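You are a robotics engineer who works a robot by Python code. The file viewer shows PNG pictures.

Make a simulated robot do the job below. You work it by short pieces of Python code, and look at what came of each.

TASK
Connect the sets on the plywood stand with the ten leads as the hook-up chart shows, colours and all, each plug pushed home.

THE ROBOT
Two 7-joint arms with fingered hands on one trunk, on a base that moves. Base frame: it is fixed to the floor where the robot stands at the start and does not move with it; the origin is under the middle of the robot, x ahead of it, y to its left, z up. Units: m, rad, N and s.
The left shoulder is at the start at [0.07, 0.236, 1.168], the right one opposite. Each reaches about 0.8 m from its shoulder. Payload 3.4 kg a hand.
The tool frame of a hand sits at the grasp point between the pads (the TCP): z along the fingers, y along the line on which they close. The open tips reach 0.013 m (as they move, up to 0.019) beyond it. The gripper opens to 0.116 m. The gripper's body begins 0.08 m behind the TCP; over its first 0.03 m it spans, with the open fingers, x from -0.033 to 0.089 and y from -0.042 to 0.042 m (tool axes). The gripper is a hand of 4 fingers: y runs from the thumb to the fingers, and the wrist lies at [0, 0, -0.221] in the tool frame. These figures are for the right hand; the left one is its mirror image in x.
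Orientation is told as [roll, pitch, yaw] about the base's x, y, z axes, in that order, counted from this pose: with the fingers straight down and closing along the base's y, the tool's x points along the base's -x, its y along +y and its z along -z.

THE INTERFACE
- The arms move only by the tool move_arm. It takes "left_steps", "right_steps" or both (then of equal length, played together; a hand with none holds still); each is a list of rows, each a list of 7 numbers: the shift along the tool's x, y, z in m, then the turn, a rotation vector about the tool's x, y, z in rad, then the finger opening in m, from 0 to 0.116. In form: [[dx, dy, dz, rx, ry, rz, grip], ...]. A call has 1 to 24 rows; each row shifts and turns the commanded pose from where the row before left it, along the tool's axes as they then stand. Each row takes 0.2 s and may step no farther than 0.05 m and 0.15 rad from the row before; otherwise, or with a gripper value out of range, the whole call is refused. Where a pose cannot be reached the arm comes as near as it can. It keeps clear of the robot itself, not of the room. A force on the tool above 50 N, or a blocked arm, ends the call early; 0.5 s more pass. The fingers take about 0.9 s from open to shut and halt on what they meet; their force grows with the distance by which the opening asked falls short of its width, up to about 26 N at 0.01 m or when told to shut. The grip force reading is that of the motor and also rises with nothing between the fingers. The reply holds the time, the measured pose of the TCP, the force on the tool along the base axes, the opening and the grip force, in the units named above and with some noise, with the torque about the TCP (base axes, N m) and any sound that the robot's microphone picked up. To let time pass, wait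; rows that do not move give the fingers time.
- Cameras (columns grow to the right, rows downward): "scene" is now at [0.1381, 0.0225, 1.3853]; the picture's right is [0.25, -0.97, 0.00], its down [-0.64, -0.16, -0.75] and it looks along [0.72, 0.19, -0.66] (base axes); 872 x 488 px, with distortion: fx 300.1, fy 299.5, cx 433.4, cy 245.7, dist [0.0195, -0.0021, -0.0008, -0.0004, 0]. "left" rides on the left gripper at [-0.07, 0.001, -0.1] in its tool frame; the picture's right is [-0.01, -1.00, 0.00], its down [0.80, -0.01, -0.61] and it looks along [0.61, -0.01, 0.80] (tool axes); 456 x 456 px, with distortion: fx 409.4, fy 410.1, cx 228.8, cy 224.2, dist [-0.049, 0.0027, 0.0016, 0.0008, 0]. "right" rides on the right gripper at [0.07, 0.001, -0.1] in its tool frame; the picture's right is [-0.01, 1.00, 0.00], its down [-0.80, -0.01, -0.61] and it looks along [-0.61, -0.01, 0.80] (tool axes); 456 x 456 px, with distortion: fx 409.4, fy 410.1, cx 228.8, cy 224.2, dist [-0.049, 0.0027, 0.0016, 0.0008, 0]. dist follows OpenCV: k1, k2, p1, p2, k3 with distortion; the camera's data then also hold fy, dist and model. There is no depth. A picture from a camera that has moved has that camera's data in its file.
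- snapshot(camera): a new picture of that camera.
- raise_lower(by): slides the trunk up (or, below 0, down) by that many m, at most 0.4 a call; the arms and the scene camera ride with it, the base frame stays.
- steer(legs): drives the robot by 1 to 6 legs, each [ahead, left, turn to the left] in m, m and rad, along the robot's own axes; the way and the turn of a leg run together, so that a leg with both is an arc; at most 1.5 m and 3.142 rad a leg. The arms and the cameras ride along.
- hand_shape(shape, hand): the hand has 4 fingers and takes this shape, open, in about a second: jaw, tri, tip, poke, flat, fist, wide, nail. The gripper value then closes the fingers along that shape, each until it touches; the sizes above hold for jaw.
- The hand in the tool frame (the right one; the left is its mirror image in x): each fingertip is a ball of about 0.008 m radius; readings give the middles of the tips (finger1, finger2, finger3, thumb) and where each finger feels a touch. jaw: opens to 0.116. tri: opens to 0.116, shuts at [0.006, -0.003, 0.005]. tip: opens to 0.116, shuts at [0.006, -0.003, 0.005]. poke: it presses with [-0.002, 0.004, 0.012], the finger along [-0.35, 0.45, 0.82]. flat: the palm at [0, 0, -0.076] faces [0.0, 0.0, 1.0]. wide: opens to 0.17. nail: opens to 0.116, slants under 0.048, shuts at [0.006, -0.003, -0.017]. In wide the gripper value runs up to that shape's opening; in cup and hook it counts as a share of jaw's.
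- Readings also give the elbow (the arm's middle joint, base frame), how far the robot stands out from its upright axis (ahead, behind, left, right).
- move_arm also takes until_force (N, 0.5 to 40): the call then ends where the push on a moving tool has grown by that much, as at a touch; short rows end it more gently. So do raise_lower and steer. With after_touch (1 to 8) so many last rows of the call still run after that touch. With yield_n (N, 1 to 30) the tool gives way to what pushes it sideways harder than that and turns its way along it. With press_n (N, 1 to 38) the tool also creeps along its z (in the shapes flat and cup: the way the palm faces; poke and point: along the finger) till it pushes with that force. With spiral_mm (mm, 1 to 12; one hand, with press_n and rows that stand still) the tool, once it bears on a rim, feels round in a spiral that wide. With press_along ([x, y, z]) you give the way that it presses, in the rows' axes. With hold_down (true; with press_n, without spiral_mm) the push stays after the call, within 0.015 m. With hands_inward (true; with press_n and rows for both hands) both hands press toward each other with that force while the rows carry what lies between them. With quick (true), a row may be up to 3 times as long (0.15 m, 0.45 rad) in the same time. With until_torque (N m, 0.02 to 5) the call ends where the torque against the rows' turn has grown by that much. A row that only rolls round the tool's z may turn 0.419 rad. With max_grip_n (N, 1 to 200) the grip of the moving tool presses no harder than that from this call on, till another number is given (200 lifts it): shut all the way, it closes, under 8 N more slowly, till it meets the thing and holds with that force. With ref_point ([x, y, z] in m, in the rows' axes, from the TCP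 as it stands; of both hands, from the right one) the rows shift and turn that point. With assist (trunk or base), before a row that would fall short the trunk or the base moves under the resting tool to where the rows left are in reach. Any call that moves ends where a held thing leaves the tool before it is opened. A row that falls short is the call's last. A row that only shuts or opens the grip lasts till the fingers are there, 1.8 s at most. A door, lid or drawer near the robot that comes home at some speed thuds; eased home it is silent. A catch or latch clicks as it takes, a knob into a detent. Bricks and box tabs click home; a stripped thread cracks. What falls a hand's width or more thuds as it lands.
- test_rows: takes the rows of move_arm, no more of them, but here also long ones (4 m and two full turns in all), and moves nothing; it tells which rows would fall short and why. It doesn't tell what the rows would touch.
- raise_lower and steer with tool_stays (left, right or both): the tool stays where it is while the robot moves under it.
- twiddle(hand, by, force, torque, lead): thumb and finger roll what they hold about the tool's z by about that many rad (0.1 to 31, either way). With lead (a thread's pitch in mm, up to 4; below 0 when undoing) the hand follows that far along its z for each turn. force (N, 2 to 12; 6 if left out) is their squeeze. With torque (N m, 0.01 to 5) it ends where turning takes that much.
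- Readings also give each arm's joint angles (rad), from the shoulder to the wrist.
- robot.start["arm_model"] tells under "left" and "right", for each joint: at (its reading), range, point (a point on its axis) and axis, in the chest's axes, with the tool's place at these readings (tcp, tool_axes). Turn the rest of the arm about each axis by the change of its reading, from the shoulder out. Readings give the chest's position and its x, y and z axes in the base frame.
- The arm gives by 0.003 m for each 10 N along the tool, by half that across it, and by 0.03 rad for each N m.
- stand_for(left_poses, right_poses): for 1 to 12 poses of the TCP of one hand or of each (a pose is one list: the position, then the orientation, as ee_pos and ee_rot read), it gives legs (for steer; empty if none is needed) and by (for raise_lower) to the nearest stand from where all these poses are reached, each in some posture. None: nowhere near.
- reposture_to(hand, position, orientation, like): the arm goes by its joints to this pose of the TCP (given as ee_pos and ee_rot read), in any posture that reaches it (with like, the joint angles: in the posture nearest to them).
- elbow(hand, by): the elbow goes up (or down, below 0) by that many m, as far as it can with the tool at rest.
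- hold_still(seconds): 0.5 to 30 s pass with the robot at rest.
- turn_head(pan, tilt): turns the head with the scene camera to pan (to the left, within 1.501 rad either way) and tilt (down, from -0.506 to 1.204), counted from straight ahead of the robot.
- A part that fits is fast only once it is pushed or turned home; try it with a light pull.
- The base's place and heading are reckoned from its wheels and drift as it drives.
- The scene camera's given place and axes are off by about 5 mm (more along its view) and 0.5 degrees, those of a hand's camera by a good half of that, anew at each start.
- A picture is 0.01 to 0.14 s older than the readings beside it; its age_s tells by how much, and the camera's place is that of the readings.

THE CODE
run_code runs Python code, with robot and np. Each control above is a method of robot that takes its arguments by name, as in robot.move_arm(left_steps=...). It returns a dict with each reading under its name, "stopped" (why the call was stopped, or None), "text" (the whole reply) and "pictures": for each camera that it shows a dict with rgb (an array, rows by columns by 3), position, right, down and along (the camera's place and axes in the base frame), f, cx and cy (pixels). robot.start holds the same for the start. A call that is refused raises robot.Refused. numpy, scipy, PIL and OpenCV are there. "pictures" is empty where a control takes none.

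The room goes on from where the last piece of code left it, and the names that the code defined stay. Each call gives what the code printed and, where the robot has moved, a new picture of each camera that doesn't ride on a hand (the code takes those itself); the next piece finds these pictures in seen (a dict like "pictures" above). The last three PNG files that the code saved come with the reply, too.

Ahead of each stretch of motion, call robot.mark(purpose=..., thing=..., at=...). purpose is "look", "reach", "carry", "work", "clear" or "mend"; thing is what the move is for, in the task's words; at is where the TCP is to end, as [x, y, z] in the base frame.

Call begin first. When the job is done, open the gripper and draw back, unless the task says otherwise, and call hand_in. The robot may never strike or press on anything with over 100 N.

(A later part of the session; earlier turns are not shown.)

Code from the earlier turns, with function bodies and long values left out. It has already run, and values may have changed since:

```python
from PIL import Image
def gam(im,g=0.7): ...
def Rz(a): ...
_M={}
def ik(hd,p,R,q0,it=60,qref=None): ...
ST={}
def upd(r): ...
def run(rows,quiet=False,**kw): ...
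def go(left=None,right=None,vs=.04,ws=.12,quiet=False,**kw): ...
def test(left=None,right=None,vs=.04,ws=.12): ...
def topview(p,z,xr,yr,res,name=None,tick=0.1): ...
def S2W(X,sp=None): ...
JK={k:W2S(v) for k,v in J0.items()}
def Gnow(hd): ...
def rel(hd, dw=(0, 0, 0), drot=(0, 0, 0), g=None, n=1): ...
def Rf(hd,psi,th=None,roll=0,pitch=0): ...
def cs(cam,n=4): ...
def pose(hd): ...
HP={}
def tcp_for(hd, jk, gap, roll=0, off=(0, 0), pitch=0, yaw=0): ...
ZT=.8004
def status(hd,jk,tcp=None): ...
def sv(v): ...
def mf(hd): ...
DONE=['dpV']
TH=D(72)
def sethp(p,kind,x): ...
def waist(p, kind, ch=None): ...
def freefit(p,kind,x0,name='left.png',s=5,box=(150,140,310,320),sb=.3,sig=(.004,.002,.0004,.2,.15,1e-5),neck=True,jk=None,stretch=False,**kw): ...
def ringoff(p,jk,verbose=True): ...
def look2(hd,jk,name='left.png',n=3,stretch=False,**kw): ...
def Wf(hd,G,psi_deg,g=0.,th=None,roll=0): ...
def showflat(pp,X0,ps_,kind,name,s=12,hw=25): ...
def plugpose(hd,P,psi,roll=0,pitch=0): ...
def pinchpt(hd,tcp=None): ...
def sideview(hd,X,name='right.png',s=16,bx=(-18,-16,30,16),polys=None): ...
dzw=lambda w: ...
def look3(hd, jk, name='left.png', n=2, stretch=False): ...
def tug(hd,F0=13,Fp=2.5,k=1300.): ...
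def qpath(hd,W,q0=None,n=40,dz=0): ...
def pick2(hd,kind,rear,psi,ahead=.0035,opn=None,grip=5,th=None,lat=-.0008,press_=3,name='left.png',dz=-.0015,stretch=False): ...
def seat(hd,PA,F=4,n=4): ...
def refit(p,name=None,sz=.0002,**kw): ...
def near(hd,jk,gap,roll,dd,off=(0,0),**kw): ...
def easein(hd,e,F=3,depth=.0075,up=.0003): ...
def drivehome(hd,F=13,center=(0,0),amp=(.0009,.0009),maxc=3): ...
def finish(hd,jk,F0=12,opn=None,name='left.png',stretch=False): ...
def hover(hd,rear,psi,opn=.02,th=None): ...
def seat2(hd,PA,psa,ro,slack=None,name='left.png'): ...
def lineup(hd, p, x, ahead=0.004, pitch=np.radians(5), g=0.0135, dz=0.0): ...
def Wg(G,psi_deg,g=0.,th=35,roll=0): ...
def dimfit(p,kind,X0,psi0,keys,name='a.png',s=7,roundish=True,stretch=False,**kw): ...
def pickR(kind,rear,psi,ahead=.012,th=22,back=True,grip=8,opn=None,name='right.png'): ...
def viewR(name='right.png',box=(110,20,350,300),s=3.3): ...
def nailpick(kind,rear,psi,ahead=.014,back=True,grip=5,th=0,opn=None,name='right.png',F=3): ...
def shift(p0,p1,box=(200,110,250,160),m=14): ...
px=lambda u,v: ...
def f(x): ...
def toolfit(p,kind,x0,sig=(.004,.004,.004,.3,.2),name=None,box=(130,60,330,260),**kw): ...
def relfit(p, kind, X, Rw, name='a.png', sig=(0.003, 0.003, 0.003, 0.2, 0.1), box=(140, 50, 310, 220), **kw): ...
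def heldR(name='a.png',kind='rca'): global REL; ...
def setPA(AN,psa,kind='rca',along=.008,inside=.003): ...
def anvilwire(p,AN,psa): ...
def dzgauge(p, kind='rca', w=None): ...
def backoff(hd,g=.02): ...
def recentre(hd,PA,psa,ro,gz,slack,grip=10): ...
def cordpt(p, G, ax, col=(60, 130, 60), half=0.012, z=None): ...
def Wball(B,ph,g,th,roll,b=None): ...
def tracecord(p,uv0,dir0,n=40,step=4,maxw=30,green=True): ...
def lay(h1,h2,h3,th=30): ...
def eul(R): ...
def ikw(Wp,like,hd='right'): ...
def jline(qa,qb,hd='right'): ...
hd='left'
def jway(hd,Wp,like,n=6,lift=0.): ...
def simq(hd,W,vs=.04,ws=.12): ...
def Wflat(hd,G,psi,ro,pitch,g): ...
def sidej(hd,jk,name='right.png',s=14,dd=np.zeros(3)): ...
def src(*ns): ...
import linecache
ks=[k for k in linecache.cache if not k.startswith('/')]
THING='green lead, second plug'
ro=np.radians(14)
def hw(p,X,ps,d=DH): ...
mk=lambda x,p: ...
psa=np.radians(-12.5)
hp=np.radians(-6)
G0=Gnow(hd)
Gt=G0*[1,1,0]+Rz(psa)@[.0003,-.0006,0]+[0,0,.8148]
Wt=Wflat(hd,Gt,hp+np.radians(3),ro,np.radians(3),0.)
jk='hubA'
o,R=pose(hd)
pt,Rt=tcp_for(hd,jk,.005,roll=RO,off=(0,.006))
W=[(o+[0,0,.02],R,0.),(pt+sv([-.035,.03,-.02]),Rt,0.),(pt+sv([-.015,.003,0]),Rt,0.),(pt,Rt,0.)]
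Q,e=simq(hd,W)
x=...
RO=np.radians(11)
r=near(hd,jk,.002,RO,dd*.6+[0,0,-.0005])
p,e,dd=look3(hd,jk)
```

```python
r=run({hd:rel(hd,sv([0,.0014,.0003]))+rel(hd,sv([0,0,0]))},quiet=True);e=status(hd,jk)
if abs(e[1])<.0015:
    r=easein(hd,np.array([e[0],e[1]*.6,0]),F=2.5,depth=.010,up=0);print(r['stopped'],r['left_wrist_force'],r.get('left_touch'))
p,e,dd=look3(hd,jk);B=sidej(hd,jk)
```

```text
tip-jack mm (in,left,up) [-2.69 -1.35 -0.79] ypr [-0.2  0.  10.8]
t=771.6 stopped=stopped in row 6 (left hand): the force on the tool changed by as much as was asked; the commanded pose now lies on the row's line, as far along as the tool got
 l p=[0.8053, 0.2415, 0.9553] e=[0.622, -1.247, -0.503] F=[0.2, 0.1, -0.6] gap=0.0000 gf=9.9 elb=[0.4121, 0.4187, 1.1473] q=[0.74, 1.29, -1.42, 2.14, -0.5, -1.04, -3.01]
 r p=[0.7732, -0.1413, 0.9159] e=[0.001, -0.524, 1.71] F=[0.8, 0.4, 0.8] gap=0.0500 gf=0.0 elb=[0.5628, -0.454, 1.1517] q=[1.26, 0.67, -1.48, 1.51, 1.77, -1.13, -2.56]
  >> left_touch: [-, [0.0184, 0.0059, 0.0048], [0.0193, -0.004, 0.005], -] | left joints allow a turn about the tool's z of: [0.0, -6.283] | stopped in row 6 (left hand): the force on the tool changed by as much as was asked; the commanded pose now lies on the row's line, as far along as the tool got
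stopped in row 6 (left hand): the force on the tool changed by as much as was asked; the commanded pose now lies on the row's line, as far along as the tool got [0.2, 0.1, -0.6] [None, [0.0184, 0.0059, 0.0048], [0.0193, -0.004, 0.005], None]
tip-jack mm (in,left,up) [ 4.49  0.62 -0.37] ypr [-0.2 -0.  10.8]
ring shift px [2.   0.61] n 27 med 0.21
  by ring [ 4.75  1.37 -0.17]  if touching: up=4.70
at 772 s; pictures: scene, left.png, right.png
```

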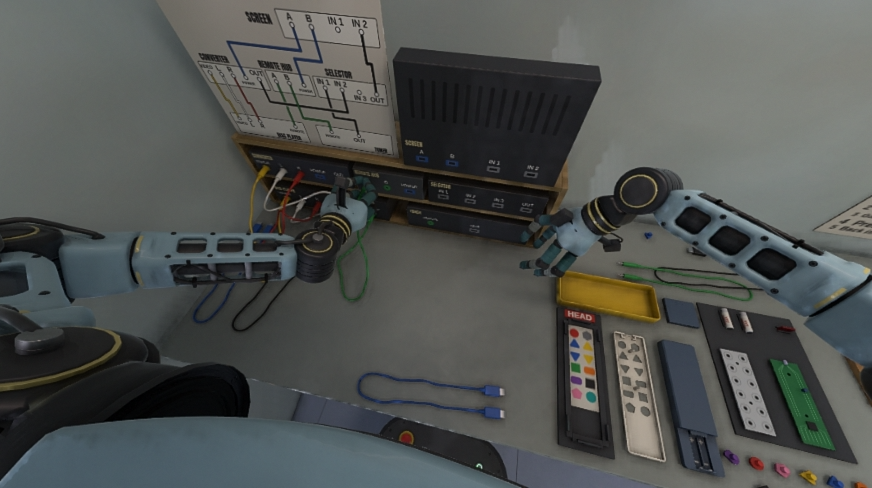

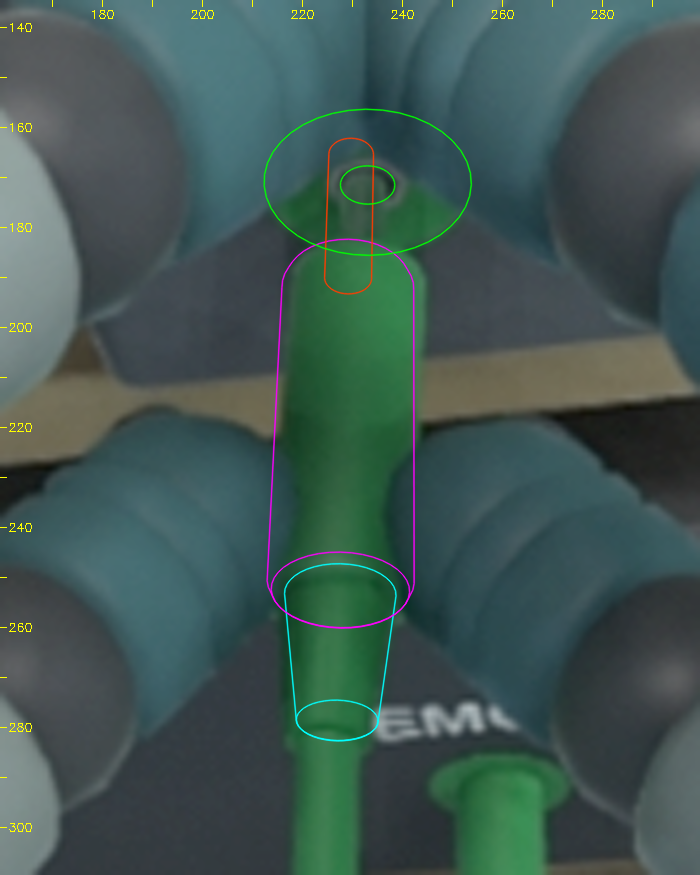

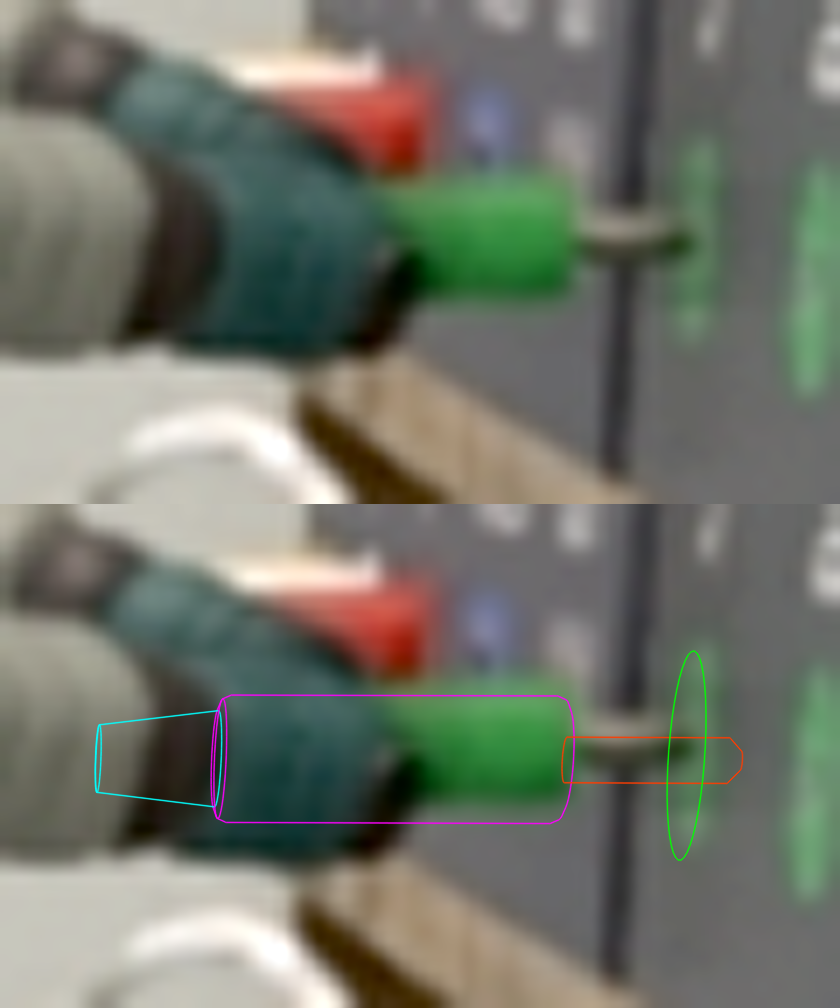

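```python
r=run({hd:rel(hd,sv([0,-.0006,0]))},max_grip_n=200,quiet=True)
r=drivehome(hd,11,center=(0,0),amp=(.0005,.0005),maxc=1)
if 'snap' not in str(r.get('heard')): r=drivehome(hd,15.5,center=(0,0),amp=(.0006,.0006),maxc=3)
print(r.get('left_touch'));p,e,dd=look3(hd,jk);print(waist(p,'green'));B=sidej(hd,jk)
```

```text
774.1 [-8.3, 0.2, 1.1] [-29.3  -0.9 934.2] None None
775.9 [-13.3, -0.6, 1.1] [-25.5  -1.3 935.8] None None
777.7 [-11.4, 0.0, 1.4] [-23.9  -1.8 934.4] snap None
[None, [0.0186, 0.0062, 0.0047], [0.0191, -0.005, 0.0043], None]
tip-jack mm (in,left,up) [14.73 -0.46 -2.04] ypr [-0.1  0.3 10.8]
ring shift px [1.83 2.08] n 69 med 0.25
  by ring [15.48  0.17 -1.63]  if touching: up=15.84
(np.float64(16.20654805501303), np.float64(227.6933924357096))
at 778 s; pictures: scene, left.png, right.png
```

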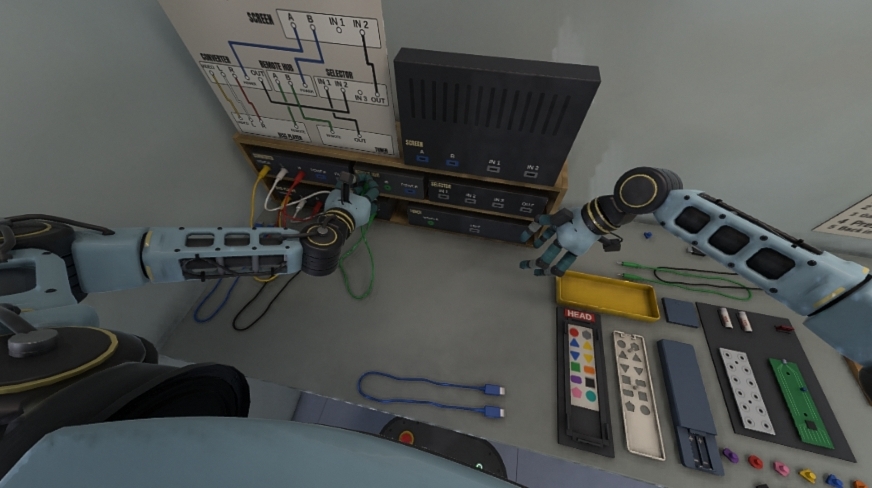

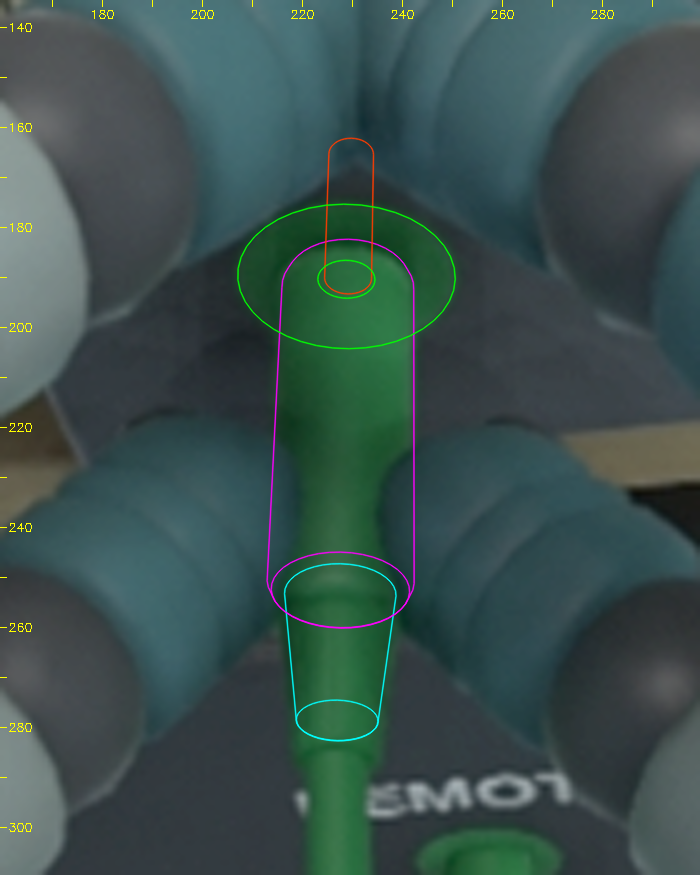

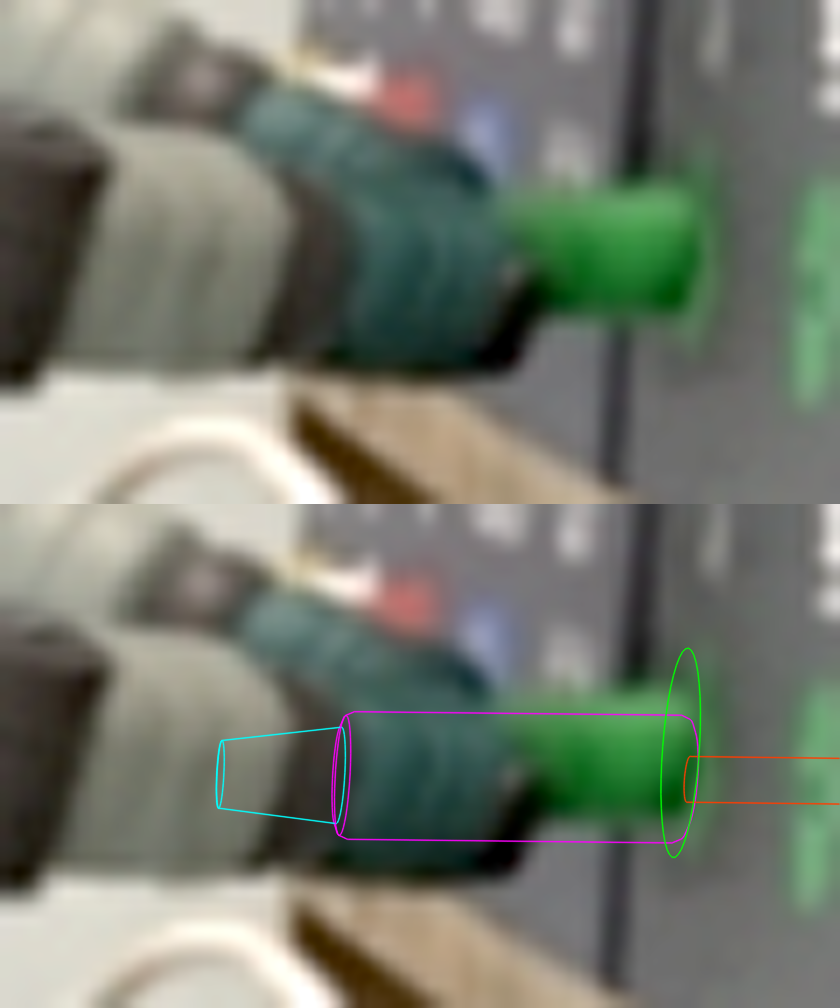

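```python
p=finish(hd,jk,11.5); DONE.append(jk)
S=cs('scene',8);topview(S,ZT+.004,(.42,1.06),(-.8,.56),.001,'a.png',tick=.1)
```

```text
pull (in,left,up) N [ 3.9 -0.3  1.5] None
None 781.0
edges 140 med 0.23 outl 0.06 bias 0.29; ring [1.6668 0.4313] DEPTH 13.49 of 14.0 yaw -0.7 pitch -4.2
  G from rear face (ahead,left,up) mm [ 3.88 -1.17  1.11]  G from socket axis [-24.66  -0.68  -0.71]
at 781 s; pictures: scene, left.png, a.png
```

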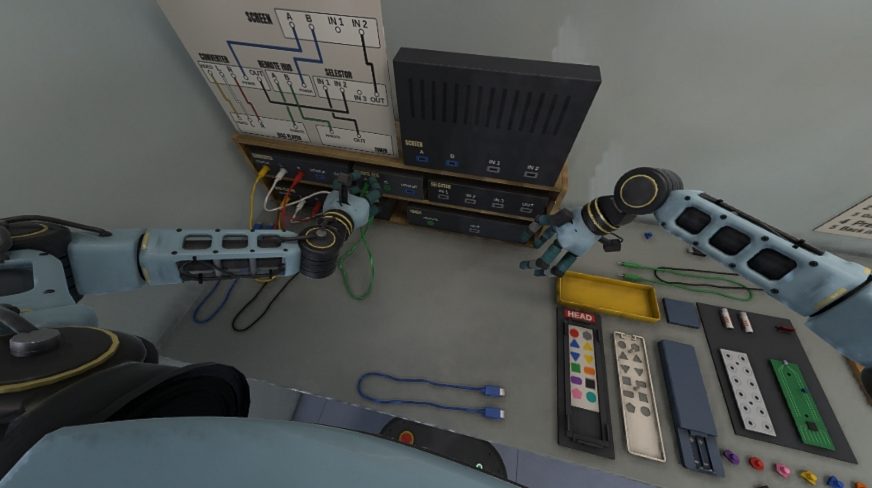

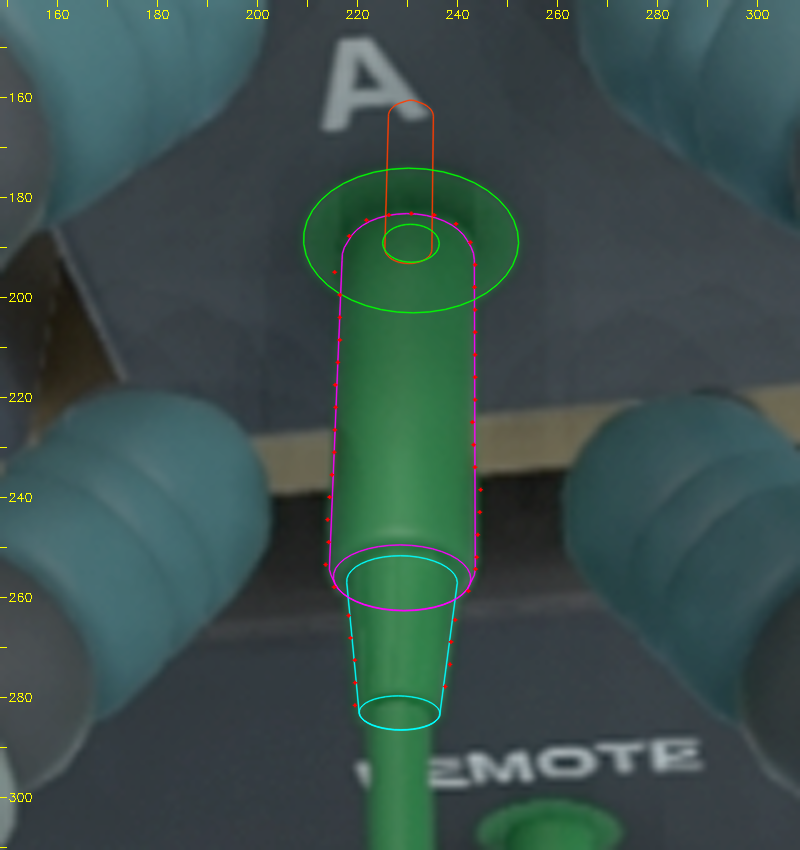

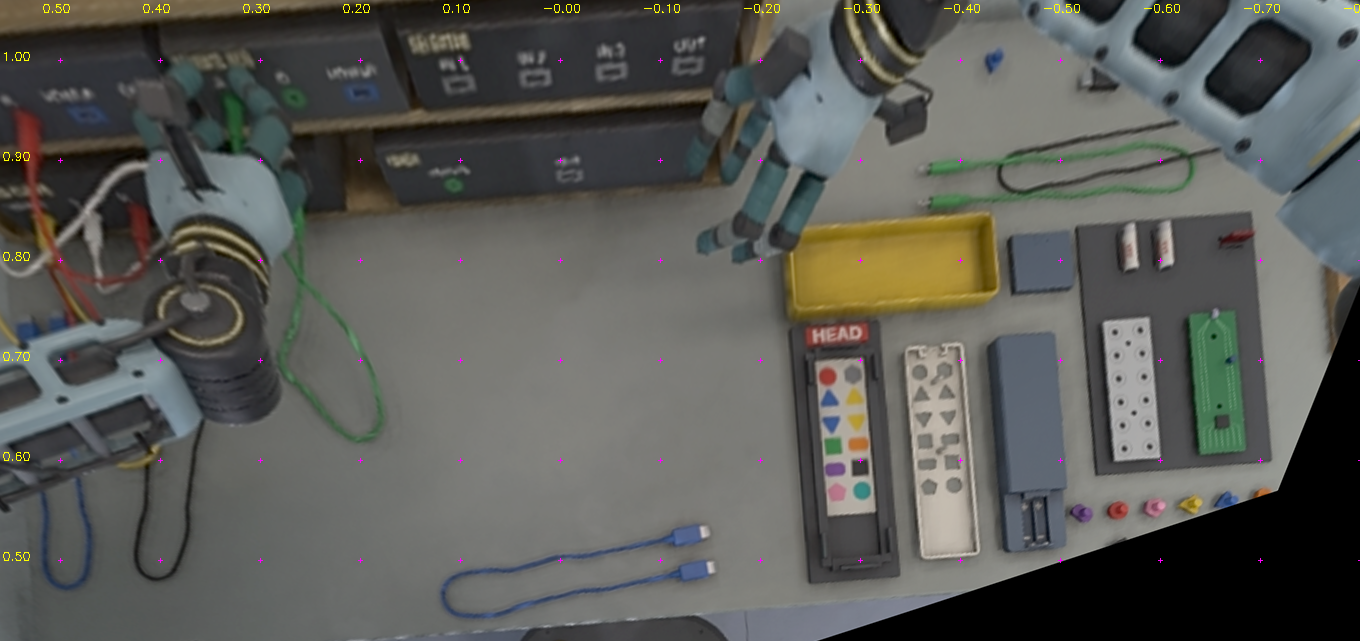

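```python
print(ST['text'])
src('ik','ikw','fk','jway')
robot.mark(purpose='look',thing='leads at the back right',at=pose('right')[0].tolist())
r=upd(robot.turn_head(pan=-.7,tilt=.8))
S=cs('scene',12);topview(S,ZT+.004,(.70,1.08),(-1.0,-.15),.0006,'a.png',tick=.05)
```

```text
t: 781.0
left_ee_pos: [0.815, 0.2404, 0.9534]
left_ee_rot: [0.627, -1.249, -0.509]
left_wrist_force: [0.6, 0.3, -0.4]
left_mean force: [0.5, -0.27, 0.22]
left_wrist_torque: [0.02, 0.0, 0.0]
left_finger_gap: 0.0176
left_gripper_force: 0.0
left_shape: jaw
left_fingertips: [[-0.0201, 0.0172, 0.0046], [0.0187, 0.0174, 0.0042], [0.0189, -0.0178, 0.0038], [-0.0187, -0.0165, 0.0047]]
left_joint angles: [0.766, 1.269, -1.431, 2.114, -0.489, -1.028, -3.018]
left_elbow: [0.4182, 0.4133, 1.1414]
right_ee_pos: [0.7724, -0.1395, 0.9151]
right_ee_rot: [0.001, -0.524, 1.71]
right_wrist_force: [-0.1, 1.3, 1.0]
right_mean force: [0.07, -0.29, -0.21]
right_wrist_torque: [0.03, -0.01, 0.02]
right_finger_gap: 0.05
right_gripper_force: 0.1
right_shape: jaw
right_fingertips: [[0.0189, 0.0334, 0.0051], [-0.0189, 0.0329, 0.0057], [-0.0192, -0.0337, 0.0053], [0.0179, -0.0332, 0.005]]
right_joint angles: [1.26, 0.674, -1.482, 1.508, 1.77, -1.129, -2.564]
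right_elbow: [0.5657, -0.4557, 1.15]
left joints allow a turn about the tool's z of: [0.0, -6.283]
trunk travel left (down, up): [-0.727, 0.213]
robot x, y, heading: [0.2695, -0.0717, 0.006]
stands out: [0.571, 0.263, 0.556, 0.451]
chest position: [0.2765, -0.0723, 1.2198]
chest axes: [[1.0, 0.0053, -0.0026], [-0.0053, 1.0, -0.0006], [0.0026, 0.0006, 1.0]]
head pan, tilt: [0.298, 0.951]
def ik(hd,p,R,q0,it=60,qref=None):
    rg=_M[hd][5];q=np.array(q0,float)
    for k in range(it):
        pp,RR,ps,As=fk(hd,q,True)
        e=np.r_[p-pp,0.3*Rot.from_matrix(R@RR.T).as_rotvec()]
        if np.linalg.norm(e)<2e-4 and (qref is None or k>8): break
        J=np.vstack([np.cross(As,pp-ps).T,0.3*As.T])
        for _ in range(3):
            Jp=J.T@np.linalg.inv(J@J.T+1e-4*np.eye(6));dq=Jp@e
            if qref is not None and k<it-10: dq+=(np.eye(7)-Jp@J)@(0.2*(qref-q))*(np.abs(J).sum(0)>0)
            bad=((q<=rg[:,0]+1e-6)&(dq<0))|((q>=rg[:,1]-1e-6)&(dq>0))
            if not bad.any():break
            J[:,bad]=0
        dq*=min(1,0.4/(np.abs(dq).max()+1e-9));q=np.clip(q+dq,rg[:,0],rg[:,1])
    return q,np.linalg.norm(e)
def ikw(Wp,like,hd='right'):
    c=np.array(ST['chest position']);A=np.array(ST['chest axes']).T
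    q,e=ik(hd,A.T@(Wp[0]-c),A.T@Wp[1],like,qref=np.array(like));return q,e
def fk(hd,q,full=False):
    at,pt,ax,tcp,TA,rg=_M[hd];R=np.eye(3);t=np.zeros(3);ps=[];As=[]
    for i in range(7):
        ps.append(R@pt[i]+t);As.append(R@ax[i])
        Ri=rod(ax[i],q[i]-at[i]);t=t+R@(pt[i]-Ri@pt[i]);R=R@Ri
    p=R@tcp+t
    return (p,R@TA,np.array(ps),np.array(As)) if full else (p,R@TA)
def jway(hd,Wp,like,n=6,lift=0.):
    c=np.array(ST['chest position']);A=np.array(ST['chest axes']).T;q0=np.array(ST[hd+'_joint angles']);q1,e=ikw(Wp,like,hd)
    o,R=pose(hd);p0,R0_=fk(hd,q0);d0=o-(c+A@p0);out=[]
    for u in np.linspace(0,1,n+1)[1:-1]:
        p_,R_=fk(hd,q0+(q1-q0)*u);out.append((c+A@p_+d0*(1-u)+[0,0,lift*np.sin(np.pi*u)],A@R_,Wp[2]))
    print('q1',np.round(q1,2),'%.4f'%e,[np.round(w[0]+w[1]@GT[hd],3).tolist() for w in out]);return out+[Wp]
at 783 s; pictures: scene, a.png
```

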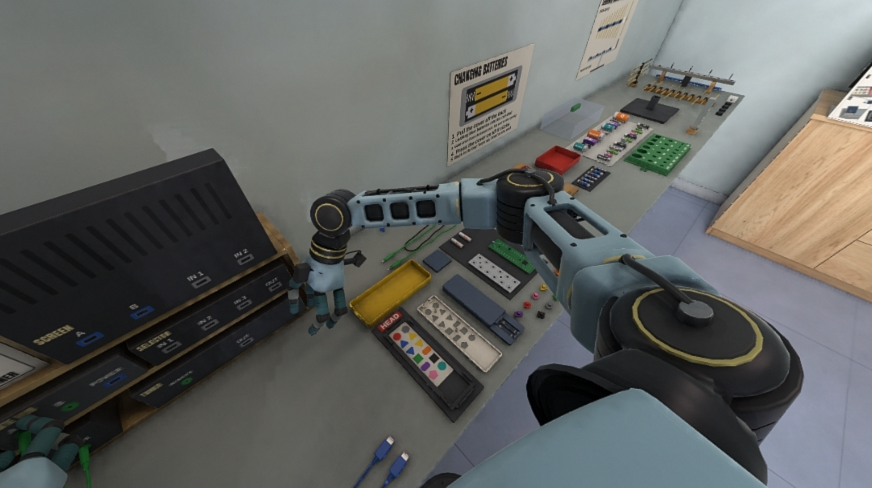

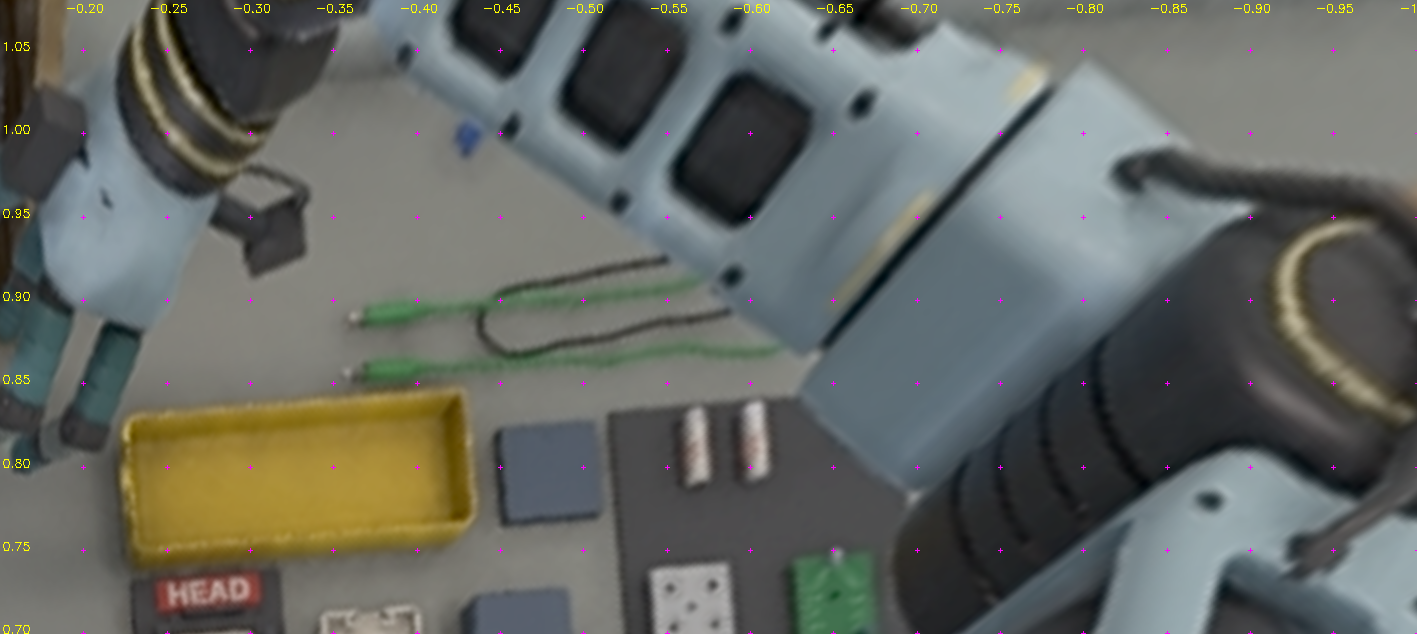

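```python
def Wr(G,psi_deg,g=0.,th=70,roll=0):
    # right hand, flat, camera on top
    R=Rf('right',np.radians(psi_deg),np.radians(th),np.radians(roll));return (np.array(G)-R@np.array([-.019,0,.004]),R,g)
def ikb(hd,Wp,base,cz,like):
    c=np.array([base[0]+.007*np.cos(base[2]),base[1]+.007*np.sin(base[2]),cz]);A=Rz(base[2])
    return ik(hd,A.T@(Wp[0]-c),A.T@Wp[1],like,qref=np.array(like))
print(_M['right'][5].T,_M['left'][5].T)
print(np.degrees(TH))
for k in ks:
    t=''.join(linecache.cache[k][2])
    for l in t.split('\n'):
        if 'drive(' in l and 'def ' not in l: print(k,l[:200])
T={'gfar':Wr([.89,-.39,.808],95),'gnear':Wr([.858,-.39,.808],93),'R1in':Wr([.985,-.56,.808],95),'R1in75':Wr([.985,-.56,.808],75),'R2':Wr([.92,-.675,.808],-85),'R2n':Wr([.92,-.69,.808],85),
   'tuOUT':Wr(S2W(JK['tuOUT']+[-.024,0,0]),4.6),'selIN2':Wr(S2W(JK['selIN2']+[-.024,0,0]),4.6),'scrIN2':Wr(S2W(JK['scrIN2']+[-.024,0,0]),4.6),'tuRem':Wr(S2W(JK['tuRem']+[-.024,0,0]),4.6)}
for base,cz in[((.33,-.15,.3),1.15),((.38,-.17,0),1.15),((.38,-.3,.08),1.15),((.38,-.3,.08),1.08),((.40,-.45,.08),1.1)]:
    print(base,cz)
    for k,Wp in T.items():
        best=None
        for like in([.8,.8,-1.3,1.4,1.2,-1.1,1.],[.8,.8,-1.3,1.4,.6,-1,2.8],[.8,.8,-1.3,1.4,-1.5,1.1,-1.],[.8,.8,-1.3,1.4,1.5,1.1,0]):
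            q,e=ikb('right',Wp,base,cz,like)
            if best is None or e<best[1]-1e-4: best=(q,e)
        print('  %7s'%k,np.round(best[0],2),'%.3f'%best[1])
```

```text
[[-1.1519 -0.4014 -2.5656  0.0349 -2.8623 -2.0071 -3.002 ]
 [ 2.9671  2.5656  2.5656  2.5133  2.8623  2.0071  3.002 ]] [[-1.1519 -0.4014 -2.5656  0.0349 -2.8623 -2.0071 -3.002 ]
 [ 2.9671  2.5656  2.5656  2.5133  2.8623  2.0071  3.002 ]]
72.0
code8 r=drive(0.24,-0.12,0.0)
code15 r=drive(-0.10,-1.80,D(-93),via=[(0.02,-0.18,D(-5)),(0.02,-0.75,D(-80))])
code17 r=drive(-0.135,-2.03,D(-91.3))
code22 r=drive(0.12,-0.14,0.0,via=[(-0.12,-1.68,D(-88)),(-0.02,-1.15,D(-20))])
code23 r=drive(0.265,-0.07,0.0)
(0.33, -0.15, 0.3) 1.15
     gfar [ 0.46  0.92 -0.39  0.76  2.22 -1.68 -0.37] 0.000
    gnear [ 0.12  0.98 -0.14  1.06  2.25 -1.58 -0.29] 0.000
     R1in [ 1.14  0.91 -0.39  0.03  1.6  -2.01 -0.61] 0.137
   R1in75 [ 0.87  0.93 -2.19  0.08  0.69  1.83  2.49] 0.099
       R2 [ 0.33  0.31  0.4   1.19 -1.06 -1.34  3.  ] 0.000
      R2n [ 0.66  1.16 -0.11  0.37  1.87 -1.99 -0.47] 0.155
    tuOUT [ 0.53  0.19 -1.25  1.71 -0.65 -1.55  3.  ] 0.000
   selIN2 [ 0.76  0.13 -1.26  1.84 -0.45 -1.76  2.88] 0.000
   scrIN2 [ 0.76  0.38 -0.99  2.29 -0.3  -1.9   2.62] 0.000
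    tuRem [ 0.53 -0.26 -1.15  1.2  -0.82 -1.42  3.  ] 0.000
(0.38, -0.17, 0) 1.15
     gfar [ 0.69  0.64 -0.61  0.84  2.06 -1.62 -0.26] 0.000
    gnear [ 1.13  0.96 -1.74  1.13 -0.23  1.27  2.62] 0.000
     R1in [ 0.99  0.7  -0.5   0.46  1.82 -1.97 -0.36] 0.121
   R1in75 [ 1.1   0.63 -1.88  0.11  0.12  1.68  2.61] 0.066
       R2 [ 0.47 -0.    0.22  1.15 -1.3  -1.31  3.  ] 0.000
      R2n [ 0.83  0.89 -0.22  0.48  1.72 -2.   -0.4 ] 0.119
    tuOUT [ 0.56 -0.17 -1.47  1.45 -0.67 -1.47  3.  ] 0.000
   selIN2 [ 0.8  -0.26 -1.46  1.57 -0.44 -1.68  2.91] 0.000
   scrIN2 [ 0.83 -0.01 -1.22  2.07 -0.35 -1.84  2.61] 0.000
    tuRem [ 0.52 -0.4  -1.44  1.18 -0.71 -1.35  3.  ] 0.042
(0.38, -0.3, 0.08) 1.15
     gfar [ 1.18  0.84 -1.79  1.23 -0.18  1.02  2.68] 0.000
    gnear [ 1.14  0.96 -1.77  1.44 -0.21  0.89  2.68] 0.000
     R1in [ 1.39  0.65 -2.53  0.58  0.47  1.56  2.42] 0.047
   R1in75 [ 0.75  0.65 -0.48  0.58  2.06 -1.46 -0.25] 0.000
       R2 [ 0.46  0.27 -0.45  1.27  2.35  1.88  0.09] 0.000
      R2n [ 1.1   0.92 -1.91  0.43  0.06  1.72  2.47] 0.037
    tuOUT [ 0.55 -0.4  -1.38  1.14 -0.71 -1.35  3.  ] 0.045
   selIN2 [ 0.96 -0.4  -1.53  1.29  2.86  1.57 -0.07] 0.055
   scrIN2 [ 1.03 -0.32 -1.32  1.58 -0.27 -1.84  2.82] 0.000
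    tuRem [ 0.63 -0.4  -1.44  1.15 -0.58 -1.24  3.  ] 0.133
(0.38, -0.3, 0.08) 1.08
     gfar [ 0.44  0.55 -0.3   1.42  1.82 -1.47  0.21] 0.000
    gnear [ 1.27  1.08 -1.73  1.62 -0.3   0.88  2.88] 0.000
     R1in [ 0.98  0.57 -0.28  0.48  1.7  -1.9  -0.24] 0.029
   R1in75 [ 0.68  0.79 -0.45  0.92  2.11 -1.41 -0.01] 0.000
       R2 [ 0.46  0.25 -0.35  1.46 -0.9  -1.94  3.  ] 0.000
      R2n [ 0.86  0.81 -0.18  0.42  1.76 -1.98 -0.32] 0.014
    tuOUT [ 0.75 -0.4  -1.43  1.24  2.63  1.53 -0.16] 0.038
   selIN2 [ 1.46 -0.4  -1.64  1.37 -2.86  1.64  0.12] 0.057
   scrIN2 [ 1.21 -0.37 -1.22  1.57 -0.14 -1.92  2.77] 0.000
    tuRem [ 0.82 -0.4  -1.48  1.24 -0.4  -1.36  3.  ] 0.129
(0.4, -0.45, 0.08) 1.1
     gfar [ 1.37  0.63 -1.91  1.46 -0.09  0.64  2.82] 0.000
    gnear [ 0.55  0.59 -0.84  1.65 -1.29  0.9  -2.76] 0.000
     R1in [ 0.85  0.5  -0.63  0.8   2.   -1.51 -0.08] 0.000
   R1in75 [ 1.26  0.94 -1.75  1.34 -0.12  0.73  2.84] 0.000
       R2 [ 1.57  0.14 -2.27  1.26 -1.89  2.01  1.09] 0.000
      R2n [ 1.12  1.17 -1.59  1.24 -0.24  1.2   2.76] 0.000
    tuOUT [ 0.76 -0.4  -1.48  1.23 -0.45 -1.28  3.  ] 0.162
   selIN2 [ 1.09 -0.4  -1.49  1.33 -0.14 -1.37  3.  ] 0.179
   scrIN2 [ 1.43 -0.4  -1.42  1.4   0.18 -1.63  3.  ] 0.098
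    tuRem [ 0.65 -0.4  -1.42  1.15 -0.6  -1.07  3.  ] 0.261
at 783 s; pictures: none, as the robot has not moved
```

```python
B1=np.array([.335,-.155,.29]);B0=np.array(ST['robot x, y, heading'])
def pre(Wp,B1=B1,B0=None,dz=0):
    # the pose to take now, so that it is Wp after the drive
    B0=np.array(ST['robot x, y, heading']) if B0 is None else B0
    Q=Rz(B0[2]-B1[2]);return (Q@(Wp[0]-[B1[0],B1[1],0])+[B0[0],B0[1],-dz],Q@Wp[1],Wp[2])
Wt=pre(Wr([.875,-.415,.875],92,.018,68),dz=-.09)
print(Wt[0])
W=jway('right',Wt,[.5,.9,-.6,1.0,2.1,-1.6,-.3],n=6,lift=.03)
o,R=pose('right');W=[(o+[-.015,-.02,.03],R,.04)]+W
qpath('right',W);r=test(right=W,vs=.04,ws=.14)
for w in W: print(np.round(w[0],3),'cam',np.round(w[0]+w[1]@[.085,0,-.1],3))
Wl=backoff('left')+[Wf('left',[.70,.17,.99],-25,.02)]
r=test(left=Wl);qpath('left',Wl)
```

```text
[ 0.7159 -0.4693  0.9841]
q1 [ 0.18  1.3  -0.34  1.22  2.56 -1.48 -0.22] 0.0000 [[0.759, -0.189, 0.914], [0.744, -0.231, 0.929], [0.734, -0.282, 0.945], [0.727, -0.34, 0.961], [0.722, -0.401, 0.978]]
[ 0.78 -0.14  0.92] [ 1.26  0.66 -1.48  1.48  1.77 -1.13 -2.57] 0.0001 [ 0.57 -0.45  1.15]
[ 0.76 -0.17  0.94] [ 1.26  0.78 -1.45  1.54  1.89 -1.17 -2.38] 0.0002 [ 0.55 -0.48  1.16]
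[ 0.77 -0.18  0.93] [ 1.2   0.81 -1.43  1.45  2.04 -1.15 -2.11] 0.0000 [ 0.54 -0.49  1.15]
[ 0.76 -0.22  0.94] [ 1.17  0.93 -1.42  1.45  2.21 -1.16 -1.83] 0.0000 [ 0.52 -0.51  1.15]
[ 0.76 -0.27  0.94] [ 1.13  1.05 -1.42  1.43  2.38 -1.19 -1.55] 0.0000 [ 0.49 -0.53  1.16]
[ 0.75 -0.32  0.95] [ 1.1   1.17 -1.44  1.39  2.54 -1.22 -1.27] 0.0000 [ 0.47 -0.55  1.16]
[ 0.74 -0.38  0.96] [ 1.08  1.28 -1.46  1.34  2.7  -1.28 -0.97] 0.0000 [ 0.44 -0.56  1.17]
[ 0.72 -0.43  0.97] [ 1.07  1.38 -1.49  1.27  2.83 -1.35 -0.64] 0.0000 [ 0.42 -0.57  1.18]
[ 0.72 -0.47  0.98] [ 0.95  1.44 -1.36  1.22  2.86 -1.41 -0.38] 0.0000 [ 0.4  -0.58  1.19]
27 rows: every row is in reach
right fingertips at the last pose, as now bent (base frame): [[0.749, -0.467, 0.999], [0.745, -0.48, 0.964], [0.681, -0.464, 0.964], [0.685, -0.451, 0.998]]
[ 0.761 -0.159  0.946] cam [ 0.778 -0.282  0.99 ]
[ 0.768 -0.177  0.927] cam [ 0.738 -0.3    0.961]
[ 0.762 -0.227  0.937] cam [ 0.696 -0.331  0.983]
[ 0.753 -0.286  0.945] cam [ 0.675 -0.364  1.016]
[ 0.742 -0.35   0.953] cam [ 0.675 -0.409  1.049]
[ 0.729 -0.413  0.965] cam [ 0.686 -0.466  1.077]
[ 0.716 -0.469  0.984] cam [ 0.701 -0.528  1.1  ]
8 rows: left hand would fall short: row 5 (row 5: joint 4 at its end (1 is at the shoulder); short by 0.008 m and 0.035 rad; another posture of the arm reaches the last pose; with assist the robot looks for a place from which the rows are in reach)
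left fingertips at the last pose, as now bent (base frame): [[0.714, 0.182, 1.026], [0.704, 0.188, 0.99], [0.689, 0.156, 0.989], [0.7, 0.151, 1.026]]
[0.82 0.24 0.95] [ 0.84  1.25 -1.51  2.1  -0.48 -1.03 -3.  ] 0.0000 [0.43 0.41 1.15]
[0.73 0.22 1.  ] [ 0.79  1.59 -1.54  2.48 -0.59 -0.95 -2.93] 0.0000 [0.36 0.44 1.2 ]
[0.7  0.17 1.01] [ 0.85  1.77 -1.55  2.49 -0.88 -0.43 -2.6 ] 0.0000 [0.32 0.44 1.24]
at 783 s; pictures: scene
```

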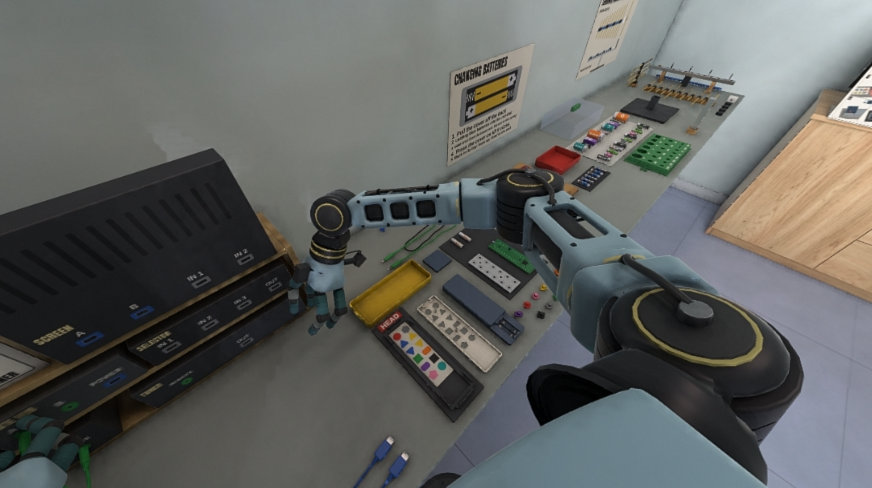

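```python
Wl=backoff('left')+[pre(Wf('left',[.72,.25,.93],-40,.02),dz=-.09)]
print(Wl[-1][0]);r1=test(left=Wl);qpath('left',Wl)
r=test(left=Wl,right=W,vs=.04,ws=.14)
if 'every row' in r1['text']:
    robot.mark(purpose='reach',thing='second green lead',at=Wt[0].tolist())
    r=go(left=Wl,right=W,vs=.04,ws=.14)
```

```text
[0.7537 0.2075 1.0393]
12 rows: left hand would fall short: row 12 (row 12: joint 3, 7 at its end (1 is at the shoulder); short by 0.003 m and 0.07 rad; another posture of the arm reaches the last pose; with assist the robot looks for a place from which the rows are in reach)
left fingertips at the last pose, as now bent (base frame): [[0.77, 0.21, 1.056], [0.764, 0.22, 1.019], [0.735, 0.201, 1.019], [0.741, 0.191, 1.056]]
[0.82 0.24 0.95] [ 0.84  1.25 -1.51  2.1  -0.48 -1.03 -3.  ] 0.0000 [0.43 0.41 1.15]
[0.75 0.22 1.  ] [ 0.82  1.59 -1.51  2.42 -0.55 -0.86 -2.96] 0.0000 [0.36 0.44 1.2 ]
[0.75 0.21 1.03] [ 1.24  1.76 -1.72  2.25 -1.94 -0.08 -1.55] 0.0002 [0.32 0.44 1.22]
[0.75 0.21 1.04] [-0.26  1.8  -0.25  1.89 -2.86 -0.66 -0.51] 0.0000 [0.38 0.43 1.27]
27 rows: left hand would fall short: row 24 (row 24: joint 3, 7 at its end (1 is at the shoulder); short by 0.003 m and 0.07 rad; another posture of the arm reaches the last pose; with assist the robot looks for a place from which the rows are in reach)
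left fingertips at the last pose, as now bent (base frame): [[0.77, 0.21, 1.056], [0.764, 0.22, 1.019], [0.735, 0.201, 1.02], [0.741, 0.191, 1.056]]
right fingertips at the last pose, as now bent (base frame): [[0.749, -0.467, 0.999], [0.745, -0.48, 0.964], [0.681, -0.464, 0.964], [0.685, -0.451, 0.998]]
at 783 s; pictures: scene
```

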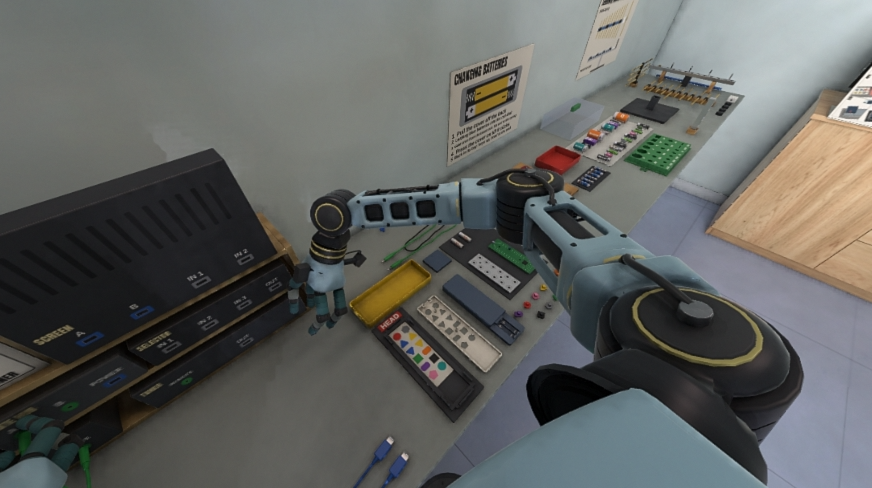

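```python
o,R=pose('left');Wl=[(o+sv([-.025,0,.004]),R,.02),Wf('left',[.745,.225,.975],-5,.02)]
r1=test(left=Wl);qpath('left',Wl)
if 'every row' in r1['text']:
    robot.mark(purpose='reach',thing='second green lead',at=Wt[0].tolist())
    r=go(left=Wl,right=W,vs=.04,ws=.14)
```

```text
4 rows: every row is in reach
left fingertips at the last pose, as now bent (base frame): [[0.755, 0.243, 1.011], [0.743, 0.245, 0.975], [0.74, 0.21, 0.974], [0.752, 0.209, 1.011]]
[0.82 0.24 0.95] [ 0.84  1.25 -1.51  2.1  -0.48 -1.03 -3.  ] 0.0000 [0.43 0.41 1.15]
[0.75 0.22 0.99] [ 0.82  1.61 -1.5   2.4  -0.53 -0.77 -2.8 ] 0.0000 [0.35 0.44 1.21]
t=790.0 stopped=None
 l p=[0.7421, 0.227, 0.9939] e=[0.015, -1.25, -0.097] F=[0.7, -0.2, 0.1] gap=0.0189 gf=0.0 elb=[0.3514, 0.439, 1.2149] q=[0.72, 1.63, -1.41, 2.42, -0.54, -0.78, -2.79]
 r p=[0.7142, -0.4691, 0.9835] e=[-0.003, 1.188, -1.824] F=[0.0, -0.6, 0.0] gap=0.0176 gf=0.0 elb=[0.3942, -0.5788, 1.1899] q=[0.98, 1.46, -1.41, 1.24, 2.88, -1.4, -0.39]
  >> left joints allow a turn about the tool's z of: [0.175, -5.76] | right joints allow a turn about the tool's z of: [3.316, -2.618]
at 790 s; pictures: scene
```

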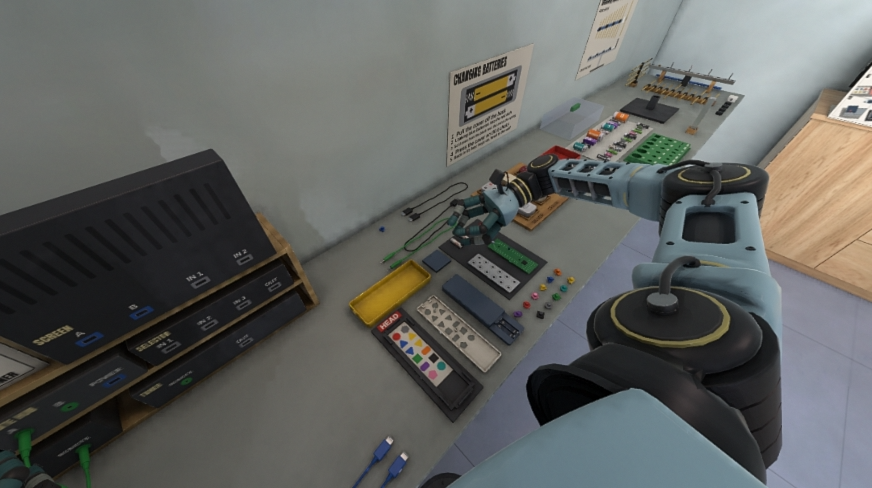

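```python
st=robot.start;print(st['text'][:1500]);print(st['pictures'].keys())
ims=[gam(st['pictures'][c]['rgb'].astype(float),.7) for c in('left','right') if c in st['pictures']]
if ims: Image.fromarray(np.hstack(ims)).save('a.png')
for c in st['pictures']: print(c,st['pictures'][c]['position'],st['pictures'][c]['along'])
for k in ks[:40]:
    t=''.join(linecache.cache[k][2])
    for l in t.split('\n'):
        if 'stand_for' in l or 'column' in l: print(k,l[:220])
```

```text
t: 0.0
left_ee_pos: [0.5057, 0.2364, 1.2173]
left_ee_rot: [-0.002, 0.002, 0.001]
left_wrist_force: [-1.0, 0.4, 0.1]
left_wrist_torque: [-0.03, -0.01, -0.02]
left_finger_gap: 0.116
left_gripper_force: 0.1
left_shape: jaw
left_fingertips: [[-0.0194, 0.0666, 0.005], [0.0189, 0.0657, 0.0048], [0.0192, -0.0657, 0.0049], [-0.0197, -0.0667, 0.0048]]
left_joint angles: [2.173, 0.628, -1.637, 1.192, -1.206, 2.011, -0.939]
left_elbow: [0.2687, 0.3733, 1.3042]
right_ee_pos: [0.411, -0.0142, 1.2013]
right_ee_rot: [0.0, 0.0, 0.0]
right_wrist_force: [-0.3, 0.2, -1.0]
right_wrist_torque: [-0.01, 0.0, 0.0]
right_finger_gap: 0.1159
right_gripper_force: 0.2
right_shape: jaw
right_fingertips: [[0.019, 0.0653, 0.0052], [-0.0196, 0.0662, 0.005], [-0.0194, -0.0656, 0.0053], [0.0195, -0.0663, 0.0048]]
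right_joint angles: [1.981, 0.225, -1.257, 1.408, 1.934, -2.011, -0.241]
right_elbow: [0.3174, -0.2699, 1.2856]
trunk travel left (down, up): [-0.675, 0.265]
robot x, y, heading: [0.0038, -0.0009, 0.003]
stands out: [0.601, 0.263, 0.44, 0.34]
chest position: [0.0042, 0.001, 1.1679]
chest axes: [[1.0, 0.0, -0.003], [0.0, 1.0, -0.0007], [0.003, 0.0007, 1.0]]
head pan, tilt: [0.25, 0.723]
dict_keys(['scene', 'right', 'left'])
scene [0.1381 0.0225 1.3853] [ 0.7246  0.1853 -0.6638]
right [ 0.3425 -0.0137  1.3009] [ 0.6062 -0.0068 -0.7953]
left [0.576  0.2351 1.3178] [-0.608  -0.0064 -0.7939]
at 790 s; pictures: a.png
```

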